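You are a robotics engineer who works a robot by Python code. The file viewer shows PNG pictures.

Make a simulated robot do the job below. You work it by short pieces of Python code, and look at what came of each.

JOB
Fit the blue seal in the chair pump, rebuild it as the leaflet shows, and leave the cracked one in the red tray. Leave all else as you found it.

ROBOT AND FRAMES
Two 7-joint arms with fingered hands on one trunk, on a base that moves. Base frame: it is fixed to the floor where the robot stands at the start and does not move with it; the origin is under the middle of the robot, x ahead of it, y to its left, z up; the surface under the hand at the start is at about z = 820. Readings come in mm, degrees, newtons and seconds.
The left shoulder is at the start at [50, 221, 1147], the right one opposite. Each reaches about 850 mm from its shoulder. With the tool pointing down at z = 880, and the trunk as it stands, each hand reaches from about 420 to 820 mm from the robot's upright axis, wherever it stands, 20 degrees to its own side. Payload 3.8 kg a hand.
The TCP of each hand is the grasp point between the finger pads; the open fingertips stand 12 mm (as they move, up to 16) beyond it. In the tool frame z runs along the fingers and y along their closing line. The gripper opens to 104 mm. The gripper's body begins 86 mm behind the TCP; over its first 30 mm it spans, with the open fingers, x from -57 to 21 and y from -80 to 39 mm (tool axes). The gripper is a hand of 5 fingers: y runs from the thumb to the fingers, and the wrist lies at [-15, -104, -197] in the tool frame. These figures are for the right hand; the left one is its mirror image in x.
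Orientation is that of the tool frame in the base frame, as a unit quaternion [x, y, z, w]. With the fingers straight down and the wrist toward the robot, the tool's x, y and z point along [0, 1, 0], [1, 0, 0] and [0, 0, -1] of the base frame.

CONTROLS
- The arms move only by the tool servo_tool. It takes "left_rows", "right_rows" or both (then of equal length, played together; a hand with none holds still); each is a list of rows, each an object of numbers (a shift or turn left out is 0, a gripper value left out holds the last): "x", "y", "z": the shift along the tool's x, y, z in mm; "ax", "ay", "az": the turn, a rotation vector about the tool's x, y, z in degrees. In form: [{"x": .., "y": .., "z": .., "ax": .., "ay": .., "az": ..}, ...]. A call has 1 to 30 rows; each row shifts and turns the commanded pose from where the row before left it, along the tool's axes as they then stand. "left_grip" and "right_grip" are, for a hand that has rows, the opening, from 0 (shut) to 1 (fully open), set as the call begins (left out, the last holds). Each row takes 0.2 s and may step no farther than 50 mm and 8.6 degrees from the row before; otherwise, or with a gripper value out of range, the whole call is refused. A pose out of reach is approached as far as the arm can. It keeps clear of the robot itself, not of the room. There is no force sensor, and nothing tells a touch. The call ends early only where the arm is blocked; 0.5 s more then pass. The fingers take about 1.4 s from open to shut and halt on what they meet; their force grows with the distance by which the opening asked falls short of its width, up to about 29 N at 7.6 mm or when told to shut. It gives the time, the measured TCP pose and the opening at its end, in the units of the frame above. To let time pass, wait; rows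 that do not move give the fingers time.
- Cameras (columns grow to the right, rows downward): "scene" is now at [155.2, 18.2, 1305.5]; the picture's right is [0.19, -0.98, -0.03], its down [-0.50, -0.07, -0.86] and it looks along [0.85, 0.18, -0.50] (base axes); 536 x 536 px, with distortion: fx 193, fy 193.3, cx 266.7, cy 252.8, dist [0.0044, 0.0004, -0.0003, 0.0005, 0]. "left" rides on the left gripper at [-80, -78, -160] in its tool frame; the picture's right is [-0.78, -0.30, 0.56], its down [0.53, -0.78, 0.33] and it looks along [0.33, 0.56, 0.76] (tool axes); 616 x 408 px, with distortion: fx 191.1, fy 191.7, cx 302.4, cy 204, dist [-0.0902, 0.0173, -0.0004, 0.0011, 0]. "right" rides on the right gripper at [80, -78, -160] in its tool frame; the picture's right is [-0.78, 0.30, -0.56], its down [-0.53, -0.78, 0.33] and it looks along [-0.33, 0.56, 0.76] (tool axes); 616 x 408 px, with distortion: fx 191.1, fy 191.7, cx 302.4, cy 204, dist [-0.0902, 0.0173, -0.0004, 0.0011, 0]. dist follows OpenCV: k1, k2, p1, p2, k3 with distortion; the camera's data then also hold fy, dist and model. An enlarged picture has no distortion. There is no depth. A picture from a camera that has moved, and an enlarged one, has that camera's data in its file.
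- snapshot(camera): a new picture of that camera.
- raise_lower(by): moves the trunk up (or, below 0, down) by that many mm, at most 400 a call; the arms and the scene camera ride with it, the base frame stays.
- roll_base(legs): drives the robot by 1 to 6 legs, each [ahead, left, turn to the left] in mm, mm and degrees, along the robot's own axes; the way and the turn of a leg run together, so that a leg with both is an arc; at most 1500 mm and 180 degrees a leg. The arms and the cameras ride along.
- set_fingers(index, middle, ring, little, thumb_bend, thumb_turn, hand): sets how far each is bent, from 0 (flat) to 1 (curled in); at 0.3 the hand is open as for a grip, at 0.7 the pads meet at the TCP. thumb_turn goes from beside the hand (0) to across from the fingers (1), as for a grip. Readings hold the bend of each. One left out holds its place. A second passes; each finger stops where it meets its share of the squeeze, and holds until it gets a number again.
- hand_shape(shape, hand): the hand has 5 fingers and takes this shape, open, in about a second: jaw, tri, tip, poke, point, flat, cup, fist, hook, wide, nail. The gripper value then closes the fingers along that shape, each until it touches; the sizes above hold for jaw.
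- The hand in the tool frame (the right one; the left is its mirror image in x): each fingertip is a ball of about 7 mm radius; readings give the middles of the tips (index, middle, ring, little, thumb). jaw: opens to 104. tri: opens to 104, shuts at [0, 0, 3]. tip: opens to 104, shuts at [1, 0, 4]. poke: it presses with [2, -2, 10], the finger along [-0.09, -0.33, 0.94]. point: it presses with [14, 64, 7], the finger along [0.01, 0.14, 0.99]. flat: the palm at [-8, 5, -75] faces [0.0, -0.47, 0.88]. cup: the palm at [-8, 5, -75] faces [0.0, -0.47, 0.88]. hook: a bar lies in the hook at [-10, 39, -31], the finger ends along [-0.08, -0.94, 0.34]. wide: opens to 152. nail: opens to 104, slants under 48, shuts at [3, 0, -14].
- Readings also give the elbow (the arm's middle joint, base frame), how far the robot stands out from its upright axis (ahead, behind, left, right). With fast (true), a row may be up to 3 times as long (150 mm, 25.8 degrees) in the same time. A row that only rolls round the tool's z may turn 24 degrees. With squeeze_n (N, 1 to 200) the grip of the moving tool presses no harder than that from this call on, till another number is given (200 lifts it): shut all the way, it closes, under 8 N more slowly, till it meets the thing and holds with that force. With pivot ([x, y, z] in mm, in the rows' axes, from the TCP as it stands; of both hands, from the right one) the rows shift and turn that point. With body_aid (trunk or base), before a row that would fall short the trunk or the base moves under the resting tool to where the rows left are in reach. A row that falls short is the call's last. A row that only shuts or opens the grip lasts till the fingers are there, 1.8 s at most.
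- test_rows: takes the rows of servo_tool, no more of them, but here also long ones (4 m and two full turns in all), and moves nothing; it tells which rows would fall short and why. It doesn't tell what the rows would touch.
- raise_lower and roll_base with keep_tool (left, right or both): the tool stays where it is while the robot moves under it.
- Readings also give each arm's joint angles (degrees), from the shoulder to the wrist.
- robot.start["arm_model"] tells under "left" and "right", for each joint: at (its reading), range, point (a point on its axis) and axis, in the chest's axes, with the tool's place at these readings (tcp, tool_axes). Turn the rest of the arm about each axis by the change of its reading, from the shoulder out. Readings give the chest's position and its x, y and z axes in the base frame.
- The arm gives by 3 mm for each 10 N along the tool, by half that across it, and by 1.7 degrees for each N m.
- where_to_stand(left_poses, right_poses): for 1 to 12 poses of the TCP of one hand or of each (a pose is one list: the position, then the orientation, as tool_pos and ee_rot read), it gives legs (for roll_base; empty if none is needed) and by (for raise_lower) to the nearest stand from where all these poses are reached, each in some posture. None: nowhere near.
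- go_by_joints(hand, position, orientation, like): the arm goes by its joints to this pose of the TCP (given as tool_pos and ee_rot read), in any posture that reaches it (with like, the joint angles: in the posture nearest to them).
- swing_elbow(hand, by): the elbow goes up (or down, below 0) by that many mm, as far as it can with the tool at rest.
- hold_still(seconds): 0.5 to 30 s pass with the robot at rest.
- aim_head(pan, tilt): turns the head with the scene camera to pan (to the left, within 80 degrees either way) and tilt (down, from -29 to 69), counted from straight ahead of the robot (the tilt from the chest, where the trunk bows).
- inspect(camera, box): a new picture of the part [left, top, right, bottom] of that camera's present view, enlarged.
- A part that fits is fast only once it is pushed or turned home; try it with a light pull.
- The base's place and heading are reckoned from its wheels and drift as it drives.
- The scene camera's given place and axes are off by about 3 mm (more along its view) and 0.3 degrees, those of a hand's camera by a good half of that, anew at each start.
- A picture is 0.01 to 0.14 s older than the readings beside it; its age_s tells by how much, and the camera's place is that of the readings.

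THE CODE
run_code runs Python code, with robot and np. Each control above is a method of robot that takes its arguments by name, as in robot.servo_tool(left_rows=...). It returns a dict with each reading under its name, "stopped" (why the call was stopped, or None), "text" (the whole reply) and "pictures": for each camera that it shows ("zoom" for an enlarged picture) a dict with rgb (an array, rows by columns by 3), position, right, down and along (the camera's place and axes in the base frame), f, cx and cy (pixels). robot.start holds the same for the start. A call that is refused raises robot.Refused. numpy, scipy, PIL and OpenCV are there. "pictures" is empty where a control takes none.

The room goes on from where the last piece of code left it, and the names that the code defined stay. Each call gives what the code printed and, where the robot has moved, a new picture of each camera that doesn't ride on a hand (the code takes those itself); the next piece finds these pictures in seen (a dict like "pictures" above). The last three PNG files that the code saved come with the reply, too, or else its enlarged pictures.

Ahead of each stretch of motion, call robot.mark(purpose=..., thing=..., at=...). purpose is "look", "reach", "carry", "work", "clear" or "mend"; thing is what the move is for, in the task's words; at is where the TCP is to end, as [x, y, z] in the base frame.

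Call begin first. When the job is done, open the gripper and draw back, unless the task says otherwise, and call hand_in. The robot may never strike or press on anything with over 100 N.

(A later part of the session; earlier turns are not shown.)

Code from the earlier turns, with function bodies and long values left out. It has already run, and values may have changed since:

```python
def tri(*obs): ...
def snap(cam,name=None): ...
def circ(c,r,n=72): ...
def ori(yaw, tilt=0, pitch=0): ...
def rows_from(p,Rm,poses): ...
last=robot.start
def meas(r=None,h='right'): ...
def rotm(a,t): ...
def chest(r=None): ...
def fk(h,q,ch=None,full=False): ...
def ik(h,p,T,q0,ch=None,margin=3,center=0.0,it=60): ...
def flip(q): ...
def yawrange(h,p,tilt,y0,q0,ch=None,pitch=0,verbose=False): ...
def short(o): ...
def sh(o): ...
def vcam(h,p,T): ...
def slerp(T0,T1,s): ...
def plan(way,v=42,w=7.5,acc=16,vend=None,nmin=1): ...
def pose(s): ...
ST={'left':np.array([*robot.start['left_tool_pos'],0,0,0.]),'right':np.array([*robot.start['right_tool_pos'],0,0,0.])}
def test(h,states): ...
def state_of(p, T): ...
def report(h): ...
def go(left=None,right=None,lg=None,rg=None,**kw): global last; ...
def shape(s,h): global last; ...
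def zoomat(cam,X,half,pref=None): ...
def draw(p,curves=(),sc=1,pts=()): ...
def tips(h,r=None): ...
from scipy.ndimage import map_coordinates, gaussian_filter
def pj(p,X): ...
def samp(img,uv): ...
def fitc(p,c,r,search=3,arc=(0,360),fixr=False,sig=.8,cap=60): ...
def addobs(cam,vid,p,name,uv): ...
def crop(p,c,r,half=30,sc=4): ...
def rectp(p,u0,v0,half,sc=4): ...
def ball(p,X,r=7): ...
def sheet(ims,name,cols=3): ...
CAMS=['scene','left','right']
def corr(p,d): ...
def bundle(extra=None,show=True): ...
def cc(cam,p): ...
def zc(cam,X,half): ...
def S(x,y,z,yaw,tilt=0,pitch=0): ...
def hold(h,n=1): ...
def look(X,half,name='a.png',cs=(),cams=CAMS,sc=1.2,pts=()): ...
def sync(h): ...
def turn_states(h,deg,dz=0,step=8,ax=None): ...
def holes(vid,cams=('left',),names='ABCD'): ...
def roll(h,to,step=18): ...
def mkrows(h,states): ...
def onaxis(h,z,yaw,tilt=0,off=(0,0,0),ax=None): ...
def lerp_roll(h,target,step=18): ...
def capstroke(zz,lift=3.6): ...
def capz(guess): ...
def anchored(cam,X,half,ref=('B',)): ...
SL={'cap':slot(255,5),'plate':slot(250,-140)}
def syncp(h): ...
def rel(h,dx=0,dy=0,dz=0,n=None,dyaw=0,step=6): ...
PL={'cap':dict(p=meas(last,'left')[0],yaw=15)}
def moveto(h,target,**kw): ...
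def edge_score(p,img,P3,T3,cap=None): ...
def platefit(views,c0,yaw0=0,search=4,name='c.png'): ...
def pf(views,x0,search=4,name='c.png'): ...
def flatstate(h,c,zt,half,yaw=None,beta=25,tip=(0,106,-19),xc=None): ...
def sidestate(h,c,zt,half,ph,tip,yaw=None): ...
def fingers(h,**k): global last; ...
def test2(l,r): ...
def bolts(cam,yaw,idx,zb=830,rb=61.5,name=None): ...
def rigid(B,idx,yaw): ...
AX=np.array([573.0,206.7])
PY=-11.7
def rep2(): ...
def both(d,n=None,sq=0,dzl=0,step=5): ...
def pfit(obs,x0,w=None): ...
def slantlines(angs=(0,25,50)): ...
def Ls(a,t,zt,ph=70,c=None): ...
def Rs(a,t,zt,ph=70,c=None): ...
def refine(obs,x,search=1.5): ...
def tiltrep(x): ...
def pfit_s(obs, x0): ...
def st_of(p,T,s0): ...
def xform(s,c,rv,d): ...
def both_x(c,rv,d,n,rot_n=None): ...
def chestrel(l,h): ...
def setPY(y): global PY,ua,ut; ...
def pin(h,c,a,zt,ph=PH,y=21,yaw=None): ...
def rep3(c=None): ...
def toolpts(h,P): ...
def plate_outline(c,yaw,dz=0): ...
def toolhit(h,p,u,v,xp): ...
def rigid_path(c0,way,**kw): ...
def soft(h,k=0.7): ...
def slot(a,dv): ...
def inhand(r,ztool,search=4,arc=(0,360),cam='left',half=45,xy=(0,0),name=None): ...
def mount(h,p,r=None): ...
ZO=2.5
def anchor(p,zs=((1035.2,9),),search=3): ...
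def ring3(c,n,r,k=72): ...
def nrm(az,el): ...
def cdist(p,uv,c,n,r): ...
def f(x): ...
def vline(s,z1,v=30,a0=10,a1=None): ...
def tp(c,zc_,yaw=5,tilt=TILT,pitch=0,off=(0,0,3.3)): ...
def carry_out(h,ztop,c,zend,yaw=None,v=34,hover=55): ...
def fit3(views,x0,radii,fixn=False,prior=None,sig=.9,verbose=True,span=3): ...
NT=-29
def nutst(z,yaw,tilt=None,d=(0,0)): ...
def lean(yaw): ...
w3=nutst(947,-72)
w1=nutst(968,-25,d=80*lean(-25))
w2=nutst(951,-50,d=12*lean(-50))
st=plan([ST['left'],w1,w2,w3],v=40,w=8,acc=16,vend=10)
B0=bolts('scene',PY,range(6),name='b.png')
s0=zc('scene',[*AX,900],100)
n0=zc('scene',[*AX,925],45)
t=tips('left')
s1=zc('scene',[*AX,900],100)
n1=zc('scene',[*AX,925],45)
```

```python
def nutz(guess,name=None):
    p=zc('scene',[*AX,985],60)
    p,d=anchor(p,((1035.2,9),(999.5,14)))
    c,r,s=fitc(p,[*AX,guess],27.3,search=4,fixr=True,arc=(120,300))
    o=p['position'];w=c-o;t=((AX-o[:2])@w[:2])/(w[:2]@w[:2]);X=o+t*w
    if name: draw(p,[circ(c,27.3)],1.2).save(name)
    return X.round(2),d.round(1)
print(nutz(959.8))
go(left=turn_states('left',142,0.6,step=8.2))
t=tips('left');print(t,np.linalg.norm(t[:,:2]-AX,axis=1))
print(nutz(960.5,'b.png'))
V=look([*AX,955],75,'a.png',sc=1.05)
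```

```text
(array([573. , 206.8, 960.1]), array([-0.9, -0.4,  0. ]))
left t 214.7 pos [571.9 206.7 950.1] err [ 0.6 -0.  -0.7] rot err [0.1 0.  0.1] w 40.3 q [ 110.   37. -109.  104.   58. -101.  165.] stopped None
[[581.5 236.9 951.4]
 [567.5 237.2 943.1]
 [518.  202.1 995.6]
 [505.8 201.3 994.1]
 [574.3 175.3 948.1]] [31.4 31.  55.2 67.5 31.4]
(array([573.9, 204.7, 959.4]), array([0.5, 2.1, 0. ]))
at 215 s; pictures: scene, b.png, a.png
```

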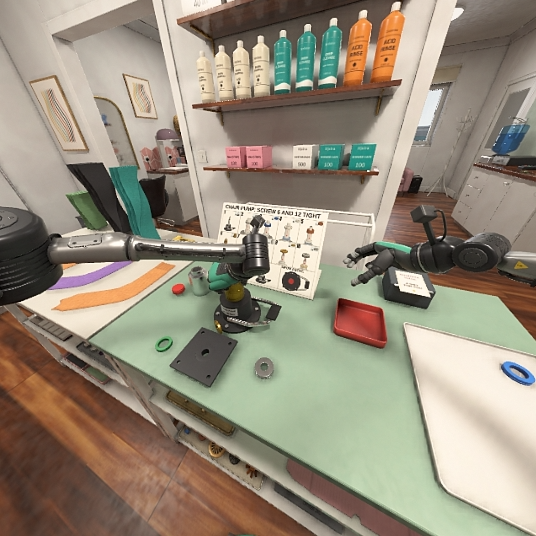

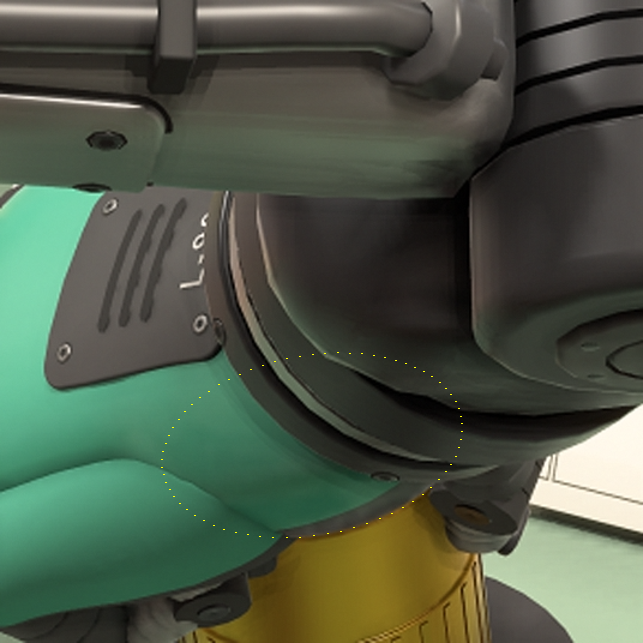

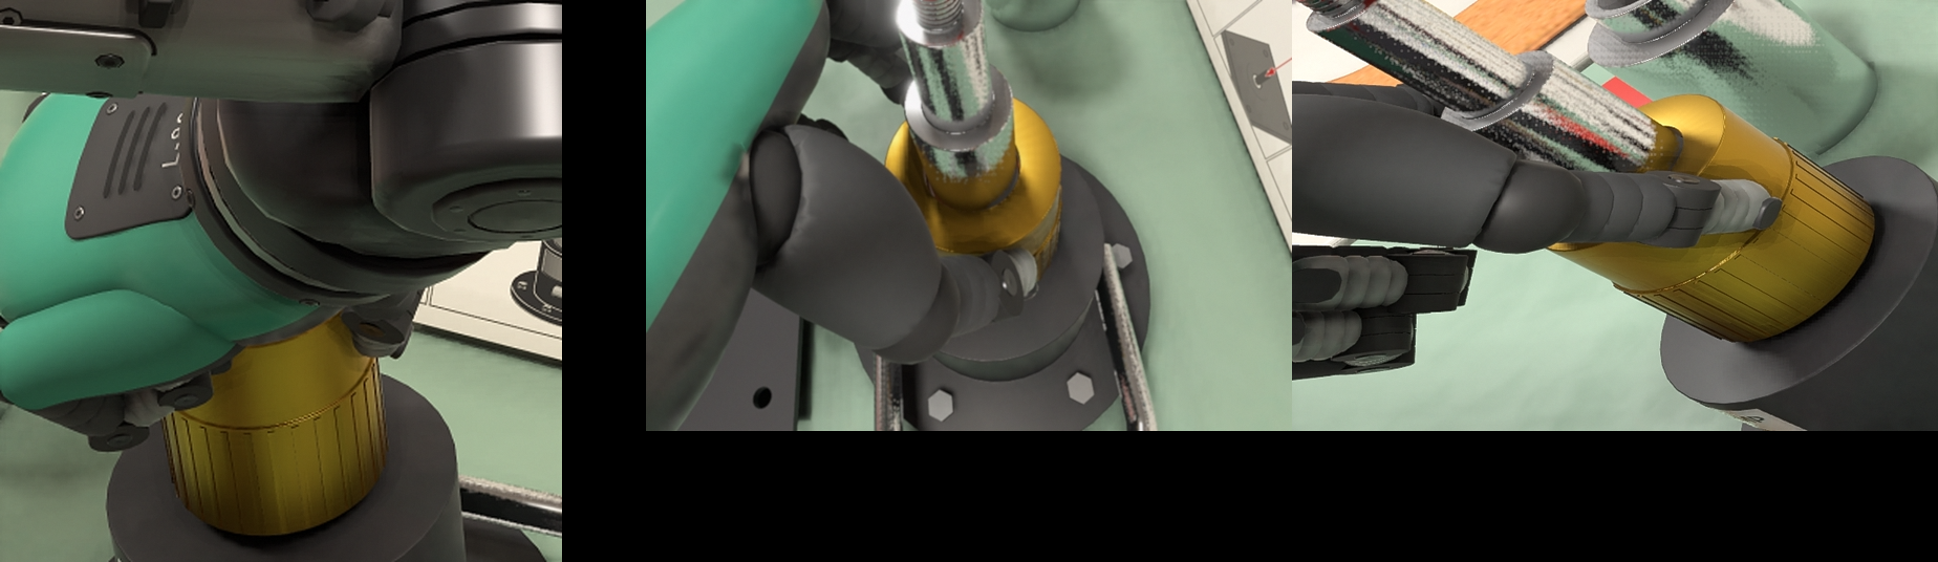

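```python
def nutlow(guess,name=None):
    p=zc('scene',[*AX,905],60)
    c0,_,_=fitc(p,[*AX,893],47,search=3,fixr=True,arc=(60,330))
    p=dict(p);p['position']=p['position']-(c0-[*AX,893])
    c,r,s=fitc(p,[*AX,guess],27.6,search=3,fixr=True,arc=(150,260))
    o=p['position'];w=c-o;t=((AX-o[:2])@w[:2])/(w[:2]@w[:2]);X=o+t*w
    if name: draw(p,[circ(c,27.6),circ([*AX,893],47)],1.2).save(name)
    return X.round(2)
def swing(z,y0,y1,step=8.2):
    """open hand goes round the axis from its present state to yaw y1 at height z"""
    n=int(np.ceil(abs(y1-y0)/step))+1
    st=np.minimum(np.minimum((np.arange(n)+1)/2,(n-np.arange(n))/2),1);f=np.cumsum(st)/st.sum()
    d0=ST['left'][:3]-nutst(z,y0)[:3]
    out=[]
    for k in f:
        s=nutst(z,y0+(y1-y0)*k);s[:3]+=d0*(1-k);out.append(s)
    return out
def nutstroke(z,guess,lift=0,sq=14,y0=-72,y1=92):
    go(left=hold('left',2)+swing(z,ST['left'][3],y0),lg=0.66)
    print('top',nutz(guess))
    go(left=hold('left'),lg=0,squeeze_n=sq)
    st=turn_states('left',y1-y0,0.7,step=8.2)
    for i,s in enumerate(st[-4:]): s[2]+=(i+1)*lift/4
    go(left=st)
    t=tips('left')[[0,1,4]];print(t[:,2],np.linalg.norm(t[:,:2]-AX,axis=1))
print(nutlow(897,'b.png'))
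nutstroke(947,960.5)
print(nutlow(898,'c.png'))
```

```text
[573.  206.7 897.6]
left t 220.7 pos [574.3 208.2 948.8] err [-0.3  1.  -1.3] rot err [-0.   0.1  0.3] w 69.8 q [ 97.  31. -95.  37. 139. -93. -57.] stopped None
top (array([573. , 206.6, 960.9]), array([-1. , -0.3,  0. ]))
left t 222.2 pos [574.5 207.8 949. ] err [-0.1  0.6 -1.1] rot err [0.1 0.1 0.4] w 48.2 q [ 97.  31. -95.  37. 139. -93. -56.] stopped None
left t 226.8 pos [573.6 205.9 949.8] err [ 2.3 -0.7 -1. ] rot err [-0.  -0.2  0.4] w 45.7 q [ 112.   36. -112.  102.   61. -101.  167.] stopped None
[951.1 941.9 948. ] [30.6 29.7 32.8]
[573.  206.7 898.5]
at 227 s; pictures: scene, b.png, c.png
```

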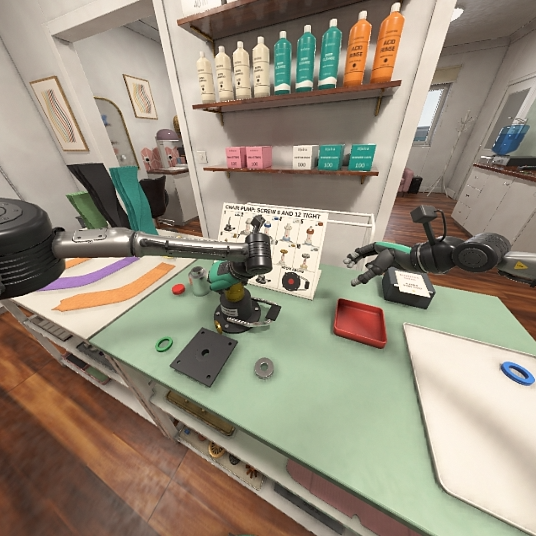

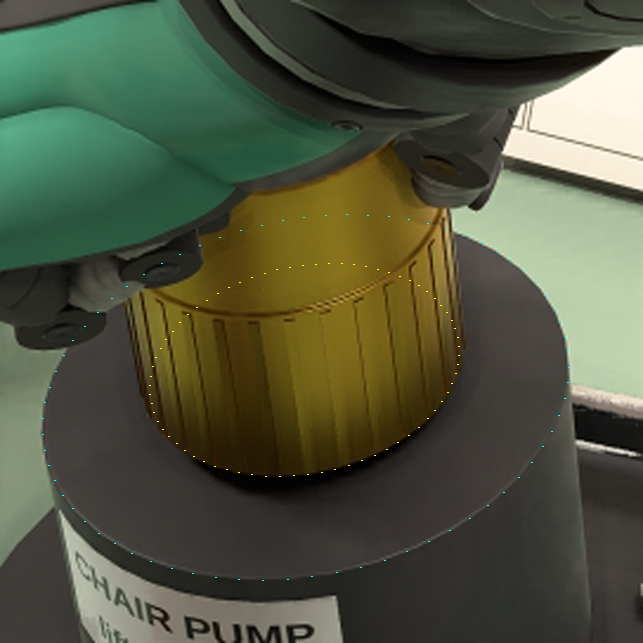

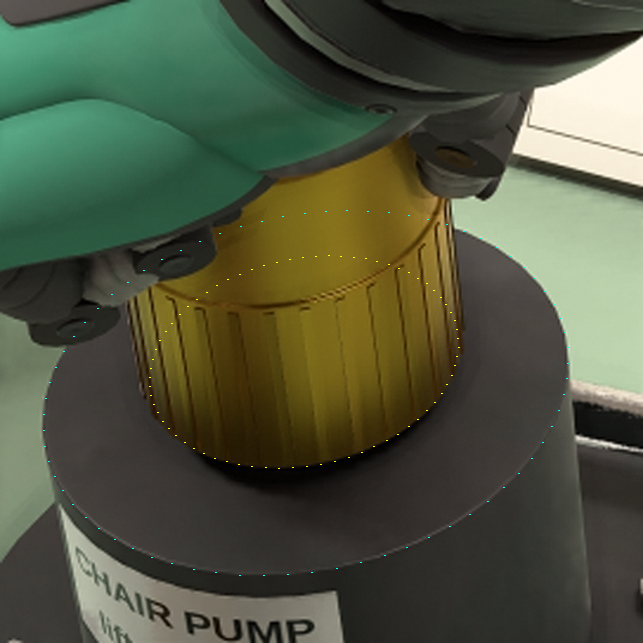

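```python
NUT=dict(top0=959.95,low0=896.7,turned=326)
for k in range(3):
    ex=NUT['turned']/180
    nutstroke(947+ex,959.95+ex,lift=3.6)
    NUT['turned']+=164
    lo=nutlow(896.7+NUT['turned']/180+1,'c.png');print(NUT['turned'],lo,'excess',lo[2]-896.7-NUT['turned']/180)
    if abs(lo[2]-896.7-NUT['turned']/180)>0.7: break
```

```text
left t 232.7 pos [573.  208.9 951.2] err [-1.6  1.7 -0.7] rot err [-0.3  0.3  0.6] w 70.1 q [ 96.  31. -95.  37. 139. -93. -56.] stopped None
top (array([573. , 206.6, 961.8]), array([-1. , -0.1,  0. ]))
left t 234.6 pos [573.1 208.6 951. ] err [-1.5  1.4 -0.9] rot err [-0.2  0.3  0.7] w 48.9 q [ 96.  31. -95.  37. 139. -93. -56.] stopped None
left t 239.2 pos [572.6 205.  952.8] err [ 1.3 -1.6 -3.4] rot err [ 0.  -0.2  0.1] w 46.5 q [ 111.   36. -110.  103.   60. -102.  167.] stopped None
[953.6 945.1 949.8] [32.3 31.6 32.8]
490 [573.  206.7 899.5] excess 0.10777777777770492
left t 245.1 pos [573.  207.3 949.2] err [-1.6  0.1 -3.6] rot err [-0.2  0.2  0.1] w 70.6 q [ 95.  31. -93.  36. 137. -94. -56.] stopped None
top (array([573. , 206.7, 962.7]), array([-1.1, -0.1,  0. ]))
left t 247.0 pos [572.2 206.9 949.6] err [-2.4 -0.3 -3.2] rot err [-0.1  0.3  0.2] w 46.9 q [ 96.  31. -93.  36. 137. -94. -56.] stopped None
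left t 251.6 pos [573.1 207.5 952. ] err [ 1.8  0.9 -5.1] rot err [-0.1  0.  -0.4] w 44.9 q [ 113.   36. -112.  103.   61. -100.  167.] stopped None
[952.9 944.5 949.6] [32.1 32.3 31.2]
654 [573.  206.7 900.4] excess 0.0866666666665803
left t 257.7 pos [572.5 209.2 947.9] err [-2.1  2.  -5.8] rot err [-0.1  0.2  0.2] w 72.5 q [ 96.  30. -94.  36. 139. -94. -57.] stopped None
top (array([573. , 206.7, 963.6]), array([-1. , -0.5,  0. ]))
left t 259.8 pos [572.6 209.1 947.8] err [-2.   1.9 -5.9] rot err [-0.2  0.1  0.2] w 47.1 q [ 96.  30. -94.  36. 139. -93. -57.] stopped None
left t 264.4 pos [574.4 204.9 950.3] err [ 3.1 -1.7 -7.7] rot err [-0.3 -0.4  0.1] w 46.5 q [ 109.   36. -108.  102.   58. -102.  166.] stopped None
[949.7 942.9 947.2] [30.2 31.1 32.2]
818 [573.  206.6 901.4] excess 0.10555555555553298
at 264 s; pictures: scene, c.png
```

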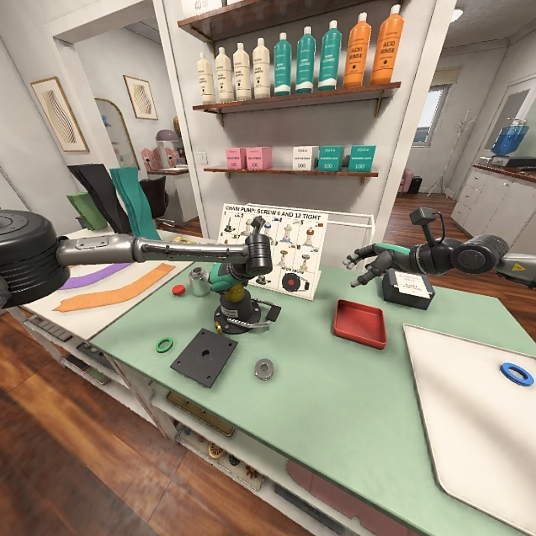

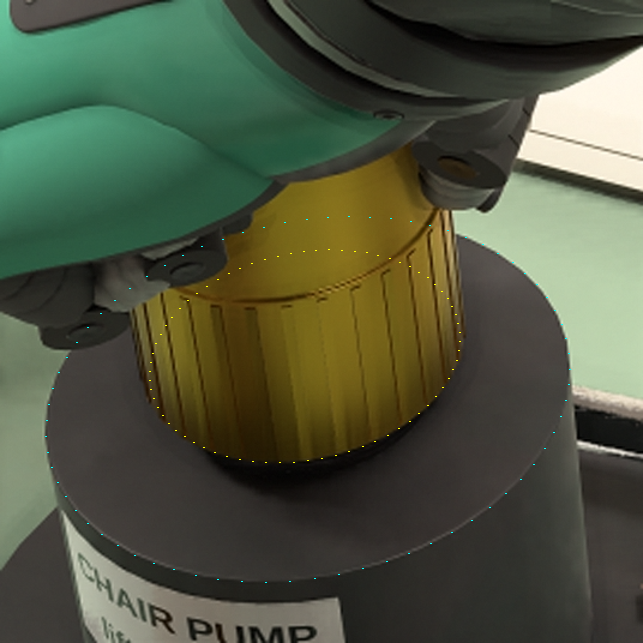

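```python
def nutstroke(z,guess,lift=0,sq=14,y0=-72,y1=92):
    p,_=meas(last,'left');ST['left'][2]=p[2]
    go(left=hold('left',2)+swing(z,ST['left'][3],y0),lg=0.66)
    print('top',nutz(guess))
    soft('left',0.7)
    go(left=[nutst(z,y0)],lg=0,squeeze_n=sq)
    st=turn_states('left',y1-y0,0.9,step=8.2)
    for i,s in enumerate(st[-4:]): s[2]+=(i+1)*lift/4
    go(left=st)
    t=tips('left')[[0,1,4]];print(t[:,2],np.linalg.norm(t[:,:2]-AX,axis=1))
for k in range(2):
    ex=NUT['turned']/180
    nutstroke(946+ex,959.95+ex,lift=3.6)
    NUT['turned']+=164
    lo=nutlow(896.7+NUT['turned']/180+1,'c.png');print(NUT['turned'],lo,'excess',lo[2]-896.7-NUT['turned']/180)
    if abs(lo[2]-896.7-NUT['turned']/180)>0.6: break
```

```text
left t 270.4 pos [574.6 208.4 955.2] err [-0.   1.2  1.6] rot err [0.1 0.2 0.5] w 67.9 q [ 98.  31. -95.  38. 139. -93. -56.] stopped None
top (array([573. , 206.7, 964.4]), array([-1. , -0.1,  0. ]))
left t 271.1 pos [575.1 206.2 953.6] err [ 0.5 -1.  -0. ] rot err [0.1 0.2 0.5] w 53.4 q [ 97.  31. -95.  37. 139. -93. -56.] stopped None
left t 275.7 pos [572.6 207.5 955.9] err [ 1.3  0.9 -2.2] rot err [-0.2  0.5  0.4] w 46.3 q [ 112.   36. -111.  102.   61. -102.  166.] stopped None
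[956.5 948.1 952.7] [32.2 30.9 32.9]
982 [573.  206.6 902.3] excess 0.18444444444443064
left t 281.6 pos [573.3 208.2 956.1] err [-1.3  1.   1.6] rot err [-0.3  0.1  0.6] w 69.3 q [ 98.  31. -96.  38. 140. -93. -56.] stopped None
top (array([573. , 206.7, 965.4]), array([-0.9,  0.1,  0. ]))
left t 282.3 pos [574.2 206.7 955.3] err [-0.4 -0.5  0.8] rot err [-0.2  0.1  0.7] w 55.2 q [ 98.  31. -96.  37. 140. -93. -56.] stopped None
left t 286.9 pos [574.  206.8 957.5] err [ 2.7  0.2 -1.5] rot err [-0.   0.1  0.4] w 45.8 q [ 113.   36. -112.  102.   62. -101.  166.] stopped None
[958.2 949.6 955.2] [31.1 30.3 33.2]
1146 [573.3 206.1 904.5] excess 1.4233333333332974
at 287 s; pictures: scene, c.png
```

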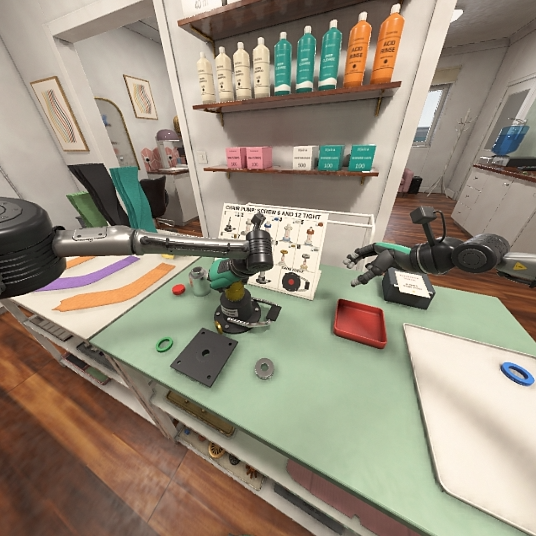

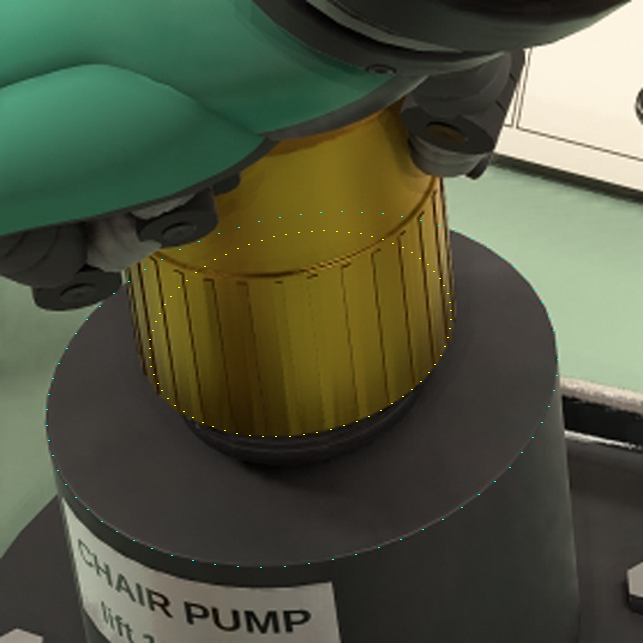

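```python
NUT['free_tcp']=meas(last,'left')[0].copy()
s0=ST['left'].copy()
def lift_turn(s0,z1,dyaw,n):
    st=np.minimum(np.minimum((np.arange(n)+1)/2,(n-np.arange(n))/2),1);f=np.cumsum(st)/st.sum();out=[]
    for k in f:
        a=np.radians(dyaw*k);M=np.array([[np.cos(a),-np.sin(a)],[np.sin(a),np.cos(a)]])
        s=s0.copy();s[:2]=AX+M@(s0[:2]-AX);s[2]+=(z1-s0[2])*k;s[3]+=dyaw*k;out.append(s)
    return out
A=vline(s0,s0[2]+58,v=14,a0=6,a1=10)
B=lift_turn(A[-1],1122,-62,9)
print(len(A),test('left',A+B))
robot.mark(purpose='carry',thing='gland nut (part 6) off the ram',at=[522,355,872])
go(left=A,squeeze_n=20)
V=look([*AX,945],70,'a.png',sc=1.05)
print(tips('left')[[0,1,4]])
```

```text
6 every row is in reach
left t 288.6 pos [ 573.4  206.4 1017.1] err [ 2.1 -0.2  0.1] rot err [-0.1  0.1  0.2] w 43.8 q [ 118.   36. -108.  102.   66. -105.  162.] stopped None
[[ 581.6  236.  1017.7]
 [ 566.6  236.  1009.1]
 [ 576.6  174.5 1015.3]]
at 289 s; pictures: scene, a.png
```

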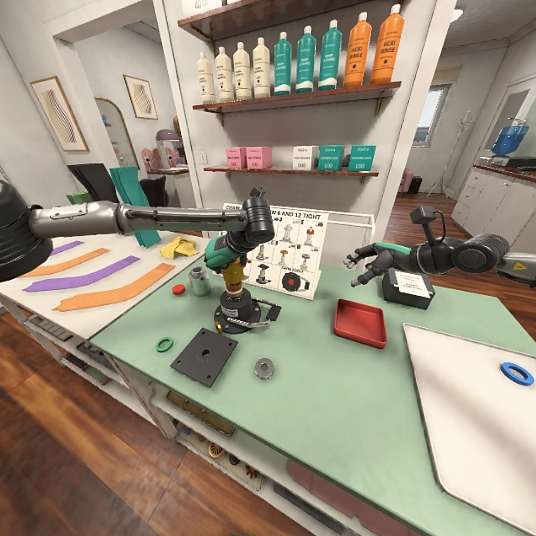

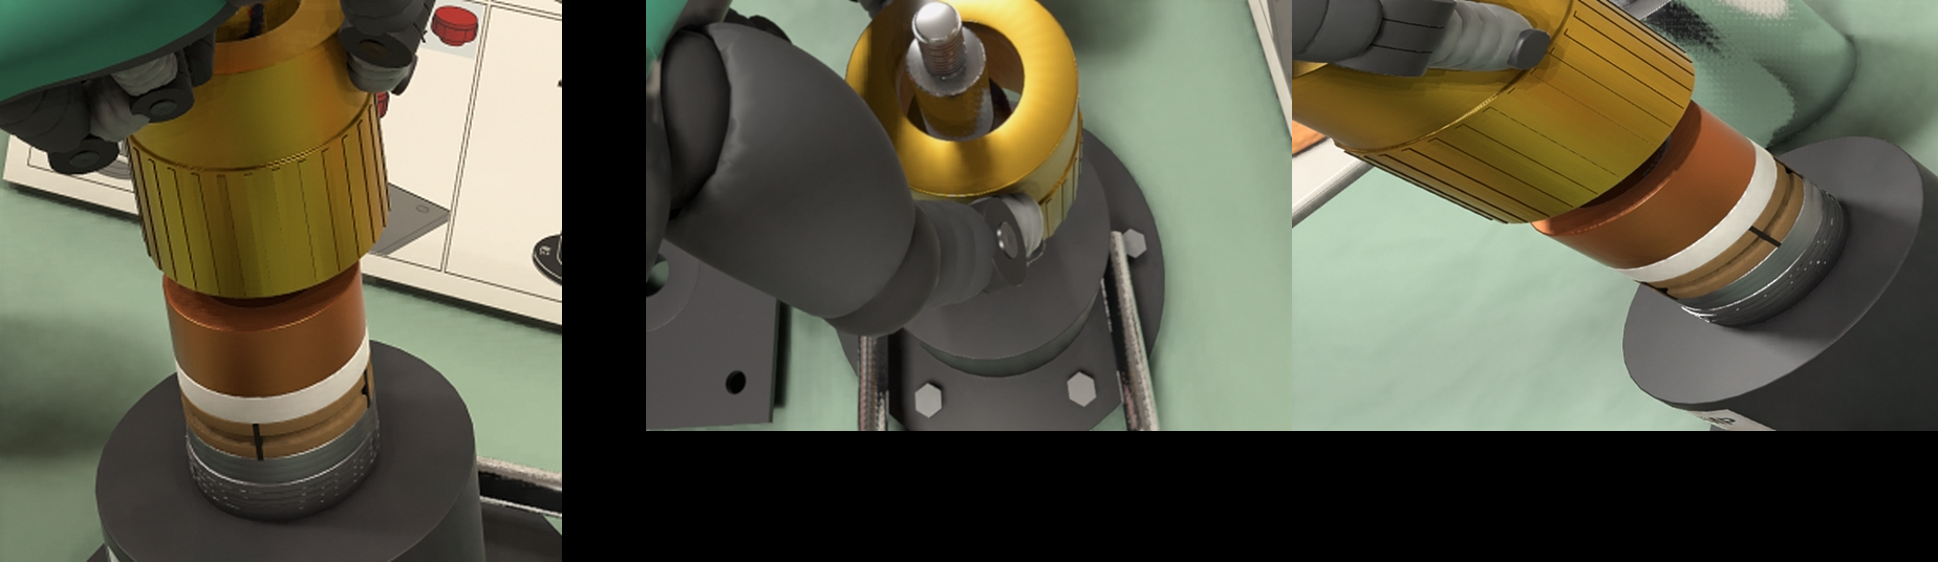

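```python
B=lift_turn(ST['left'],1124,-50,8)
off=nutst(0,5)[:2]-AX
e=S(*(SL['nut']+off),876,5,NT)
m1=B[-1].copy();m1[:2]+=(e[:2]-m1[:2])*.22;m1[2]=1134;m1[3]=34
m2=B[-1].copy();m2[:2]+=(e[:2]-m2[:2])*.75;m2[2]=1075;m2[3]=14
m3=e.copy();m3[2]=940
C=plan([B[-1],m1,m2,m3,e],v=36,acc=14,vend=8)
print(test('left',B+C),len(B),len(C))
go(left=B+C)
p,_=meas(last,'left')
V=look([*SL['nut'],850],60,'a.png',cs=[circ([*SL['nut'],p[2]-53],27.6),circ([*SL['nut'],p[2]+10.2],27.3)],cams=('scene','left'),sc=1.3)
print(tips('left')[[0,1,4]])
```

```text
every row is in reach 8 13
left t 293.2 pos [521.8 355.6 876.9] err [-0.1 -1.2  0.9] rot err [ 0.1 -0.   0.4] w 44.1 q [  98.   86. -107.  101.  104.  -29.   19.] stopped None
[[551.8 349.1 877.6]
 [551.  364.  869. ]
 [490.4 351.8 875.1]]
at 293 s; pictures: scene, a.png
```

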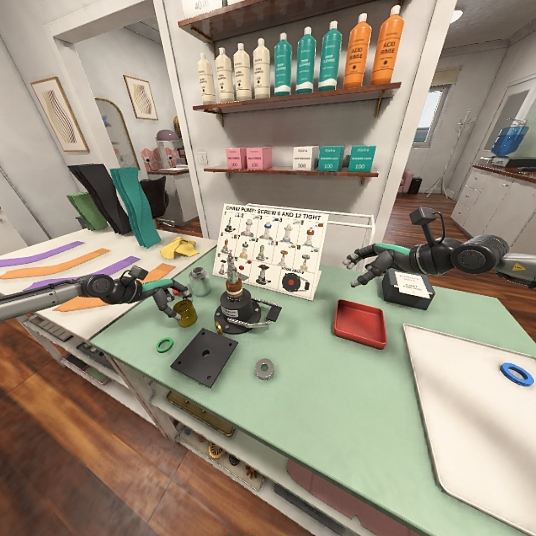

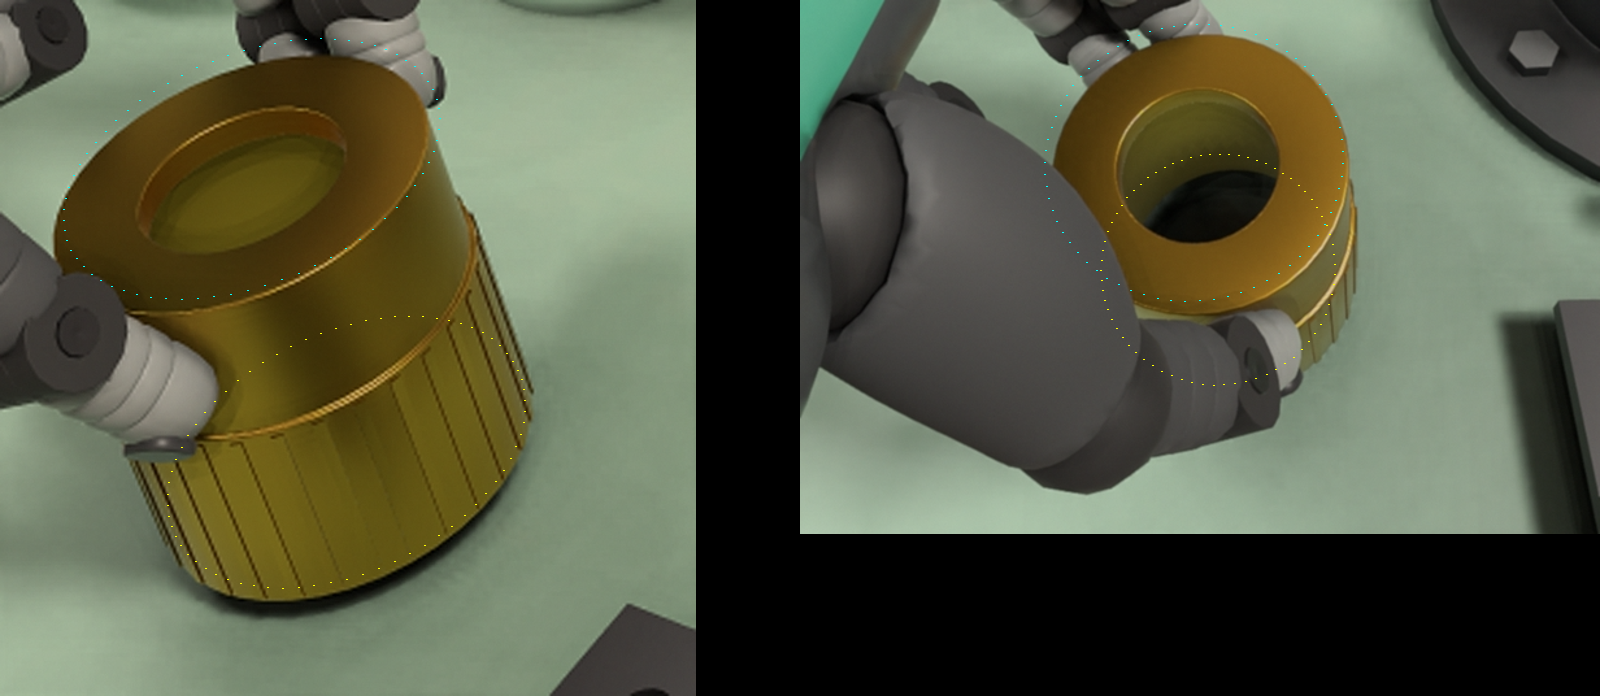

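```python
X,t,ims=fit3([V['scene'],V['left']],[520,353.5,886,0,0],[27.3,14.8])
go(left=rel('left',dz=-6,n=2))
V=look([*SL['nut'],850],60,'a.png',cams=('scene','left'),sc=1.3)
X,t,ims=fit3([V['scene'],V['left']],[520,353.5,881,0,0],[27.3,14.8]);sheet(ims,'a.png',2)
ps=zc('scene',[*AX,935],55);pr=zc('right',[*AX,930],55)
def anch_body(p,arc):
    c0,_,_=fitc(p,[*AX,893],47,search=3,fixr=True,arc=arc)
    q=dict(p);q['position']=p['position']-(c0-[*AX,893]);print('anchor',c0-[*AX,893]);return q
ps=anch_body(ps,(60,330));pr=anch_body(pr,(150,390))
def zprofile(p,az,r=23,z0=893,z1=960):
    zs=np.arange(z0,z1,.1);out=[]
    for a in az:
        X=np.c_[np.full_like(zs,AX[0]+r*np.cos(np.radians(a))),np.full_like(zs,AX[1]+r*np.sin(np.radians(a))),zs]
        out.append(samp(p['rgb'].astype(float),pj(p,X)))
    c=np.mean(out,0);g=np.linalg.norm(np.gradient(gaussian_filter(c,(2,0)),axis=0),axis=1)
    pk=[i for i in range(3,len(g)-3) if g[i]==g[i-3:i+4].max() and g[i]>1.0]
    return [(round(zs[i],1),round(g[i],1)) for i in pk]
print(zprofile(ps,range(185,225,2)));print(zprofile(pr,range(235,265,2)))
sheet([draw(ps,sc=1.4),draw(pr,sc=1.4)],'b.png',2)
```

```text
ring [519.1 354.7 887. ] tilt [-2.4 -0.1] res [0.4 0.4]
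left t 293.8 pos [522.4 355.2 871.4] err [ 0.5 -1.6  1.4] rot err [ 0.1 -0.1  0.4] w 44.1 q [  97.   86. -107.  101.  104.  -28.   19.] stopped None
ring [521.1 355.2 879.6] tilt [-0.8 -0.3] res [0.2 0.2]
anchor [0.  0.2 0. ]
anchor [0.7 3.2 0. ]
[(np.float64(893.9), np.float64(1.2)), (np.float64(895.4), np.float64(2.6)), (np.float64(896.6), np.float64(1.0)), (np.float64(898.9), np.float64(1.6)), (np.float64(900.1), np.float64(1.7)), (np.float64(901.0), np.float64(2.9)), (np.float64(902.0), np.float64(1.2)), (np.float64(902.9), np.float64(2.3)), (np.float64(904.7), np.float64(15.0)), (np.float64(905.5), np.float64(16.5)), (np.float64(913.1), np.float64(10.9)), (np.float64(913.8), np.float64(13.3)), (np.float64(917.0), np.float64(4.6)), (np.float64(917.9), np.float64(2.1)), (np.float64(918.8), np.float64(4.2)), (np.float64(919.9), np.float64(6.6)), (np.float64(920.8), np.float64(8.9)), (np.float64(924.7), np.float64(16.6)), (np.float64(931.8), np.float64(5.6)), (np.float64(932.7), np.float64(35.3)), (np.float64(952.2), np.float64(12.5)), (np.float64(953.0), np.float64(7.1)), (np.float64(956.7), np.float64(1.6)), (np.float64(957.9), np.float64(1.7)), (np.float64(959.2), np.float64(3.9))]
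[(np.float64(893.3), np.float64(2.5)), (np.float64(894.0), np.float64(1.1)), (np.float64(895.8), np.float64(2.4)), (np.float64(897.8), np.float64(1.2)), (np.float64(899.1), np.float64(1.7)), (np.float64(900.5), np.float64(1.0)), (np.float64(901.1), np.float64(2.5)), (np.float64(902.6), np.float64(1.7)), (np.float64(903.1), np.float64(3.0)), (np.float64(904.9), np.float64(36.8)), (np.float64(905.6), np.float64(37.8)), (np.float64(908.1), np.float64(1.1)), (np.float64(910.6), np.float64(1.2)), (np.float64(912.0), np.float64(1.3)), (np.float64(913.0), np.float64(25.2)), (np.float64(913.6), np.float64(28.2)), (np.float64(916.9), np.float64(3.9)), (np.float64(918.5), np.float64(5.1)), (np.float64(919.8), np.float64(9.6)), (np.float64(920.7), np.float64(12.4)), (np.float64(924.6), np.float64(23.7)), (np.float64(925.7), np.float64(1.2)), (np.float64(932.6), np.float64(47.5)), (np.float64(952.3), np.float64(22.6)), (np.float64(953.3), np.float64(16.8)), (np.float64(956.7), np.float64(1.9)), (np.float64(957.8), np.float64(3.9)), (np.float64(959.5), np.float64(2.2))]
at 294 s; pictures: scene, a.png, b.png
```

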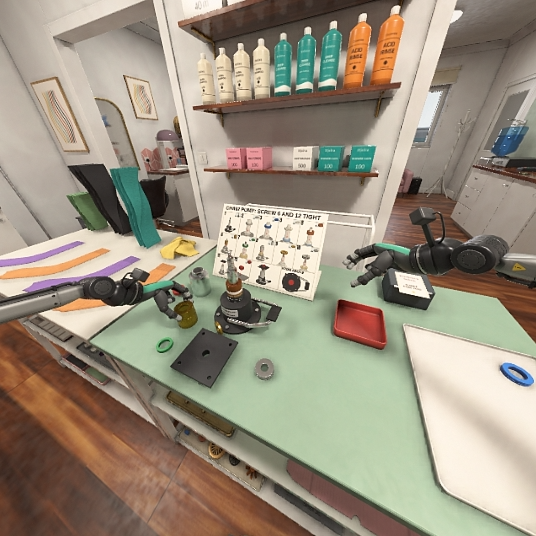

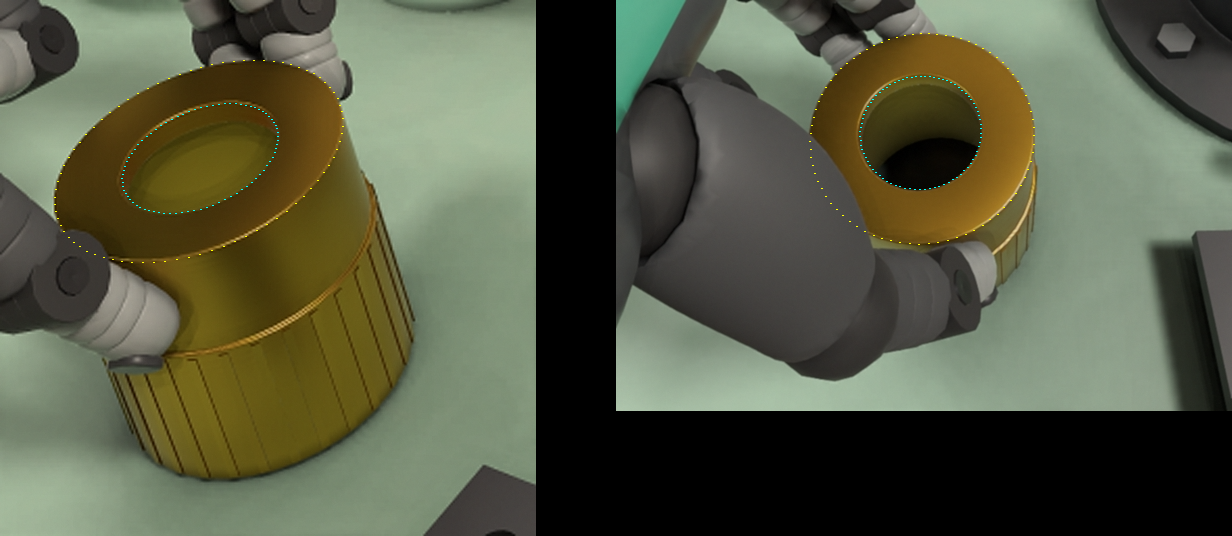

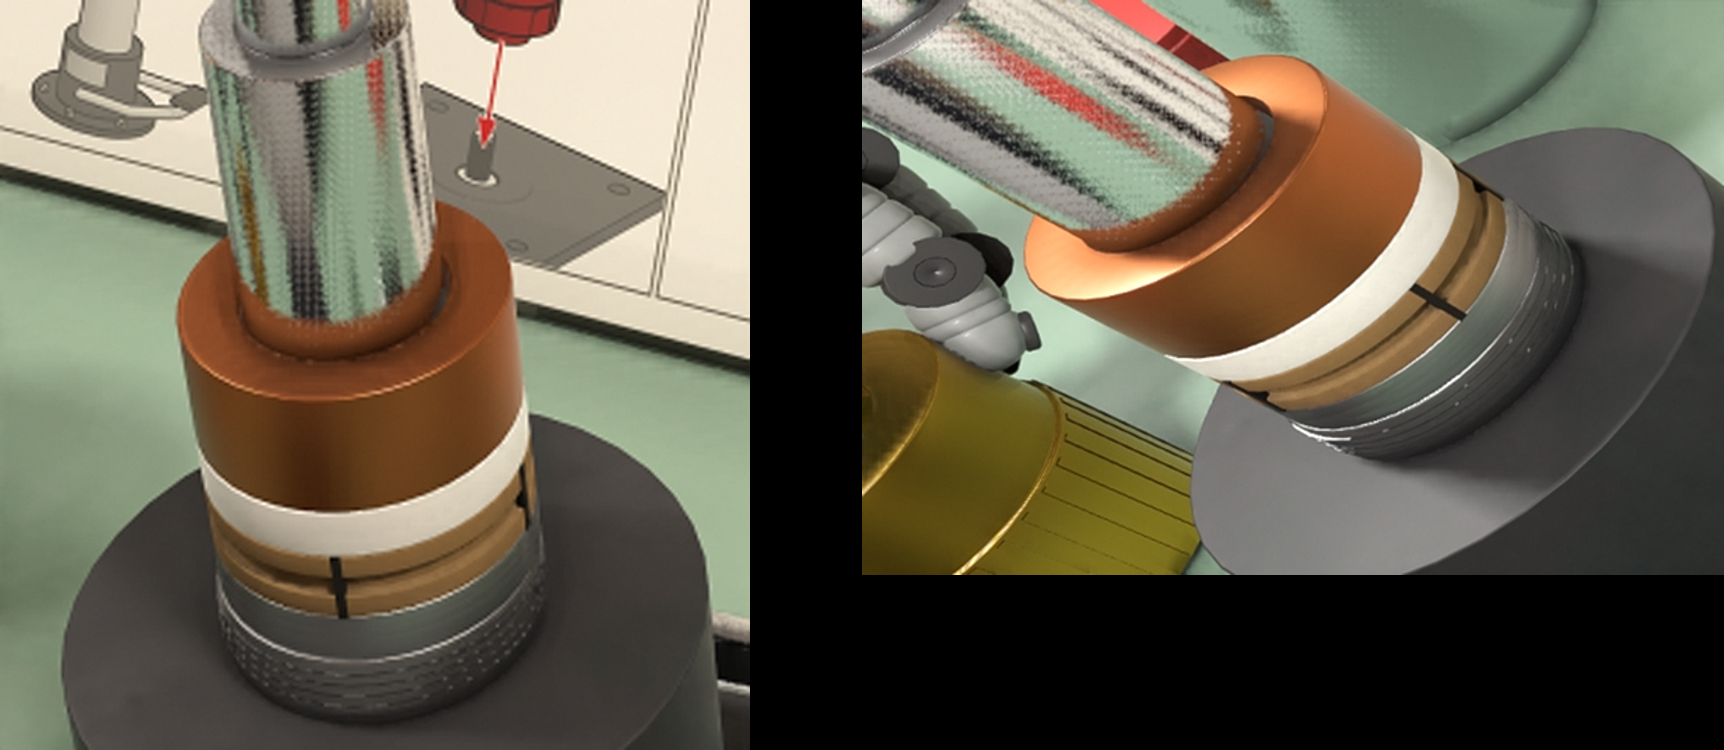

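```python
ZS=dict(grey=913.4,seal=924.6,white=932.6,bush=952.6)
PL['nut']=dict(state=ST['left'].copy(),meas=meas(last,'left')[0].copy(),c=np.array([521.1,355.2,880.5]))
robot.mark(purpose='clear',thing='gland nut (part 6)',at=[548,305,950])
go(left=hold('left',2),lg=0.68)
g=tp(AX,945.5,5,-33,off=(-1.2,0,3.3))
e=g.copy();e[:2]+=[-20,95];e[2]=952
m=ST['left'].copy();m[2]+=42
go(left=plan([ST['left'],m,e],v=36,acc=14))
soft('left',0.5)
robot.mark(purpose='reach',thing='bush (part 5)',at=[float(v) for v in g[:3]])
shape('tip','left')
m=g.copy();m[:2]+=45*lean(5)
go(left=plan([ST['left'],m,g],v=32,acc=14,vend=8),lg=0.6)
t=tips('left')[[0,4]];print(t,t.mean(0)-[*AX,0])
def tipview(zz,name='a.png',half=50,cams=CAMS,h='left',c=None,cs=(),sc=1.05):
    c=AX if c is None else c
    V={k:zc(k,[c[0],c[1],zz],half) for k in cams}
    t=tips(h)[[0,4]]-[0,0,ZO]
    sheet([draw(V[k],[ball(V[k],t[0]),ball(V[k],t[1])]+list(cs),sc) for k in cams],name,3);return V
V=tipview(945,cs=[circ([*AX,952.6],23)])
```

```text
left t 295.6 pos [522.  356.6 870.6] err [ 0.1 -0.2  0.6] rot err [ 0.1 -0.   0.4] w 72.4 q [  97.   86. -107.  101.  104.  -28.   19.] stopped None
left t 297.2 pos [554.2 305.7 952.8] err [1.4 1.2 0.8] rot err [0.4 0.1 0.6] w 72.4 q [ 101.   81. -100.  102.  100.  -36.   32.] stopped None
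tip [[-1.2, 58.2, 2.2], [8.4, -3.5, -42.4], [24.6, -6.6, -54.8], [35.1, -8.4, -61.8], [0.2, -59.5, 2.2]] [0.31, 0.9, 0.95, 0.96, 0.34, 0.97] 98.1
left t 299.9 pos [572.2 207.7 947.5] err [-0.6 -1.8 -2.6] rot err [0.4 0.1 0.6] w 63.7 q [ 103.   70. -103.  106.   81.  -34.   58.] stopped None
[[610.3 209.1 944.4]
 [533.2 202.5 944.5]] [ -1.2  -0.9 944.5]
at 300 s; pictures: scene, a.png
```

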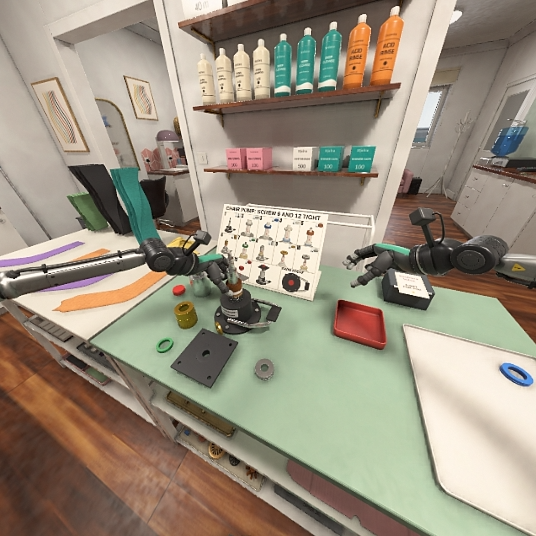

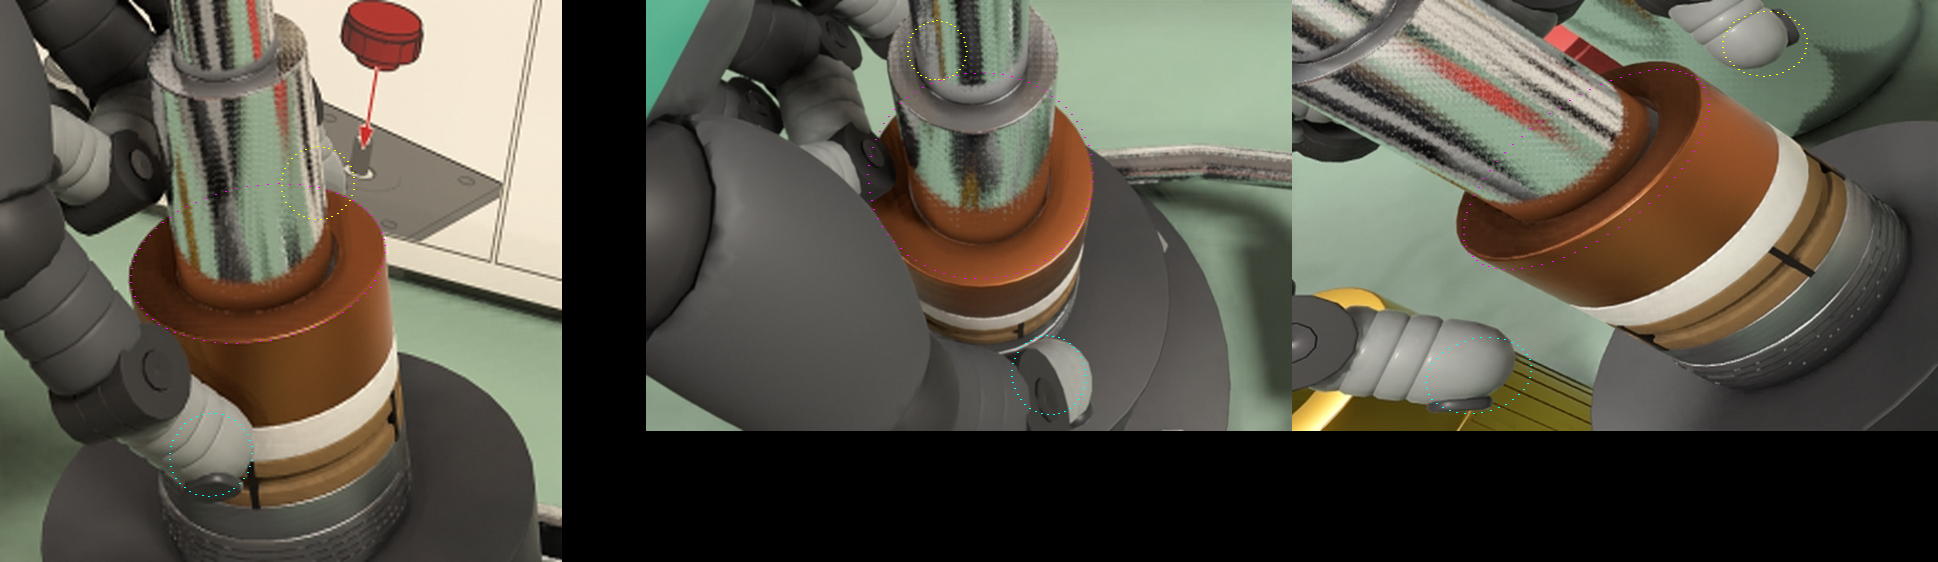

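```python
p=cc('scene',snap('scene'))
draw(p,[circ([*SL['bush'],818],23),circ([*SL['white'],818],23)],2.5).crop((150,550,800,1050)).save('b.png')
robot.mark(purpose='reach',thing='bush (part 5)',at=[573,208,950])
go(left=rel('left',0.8,0.6,2.5,n=1),lg=0,squeeze_n=10)
go(left=hold('left',2))
t=tips('left')[[0,4]];print(t,t.mean(0)-[*AX,0])
V=tipview(945,cs=[circ([*AX,952.6],23)])
```

```text
left t 300.6 pos [572.7 208.9 951.6] err [-0.9 -1.2 -1. ] rot err [0.2 0.  0.5] w 51.3 q [ 103.   70. -103.  106.   82.  -35.   57.] stopped None
left t 301.7 pos [573.1 209.1 951.1] err [-0.5 -1.  -1.5] rot err [0.4 0.2 0.5] w 40.5 q [ 103.   70. -103.  106.   82.  -35.   57.] stopped None
[[599.  208.5 948.6]
 [545.4 204.3 947.8]] [ -0.8  -0.3 948.2]
at 302 s; pictures: scene, b.png, a.png
```

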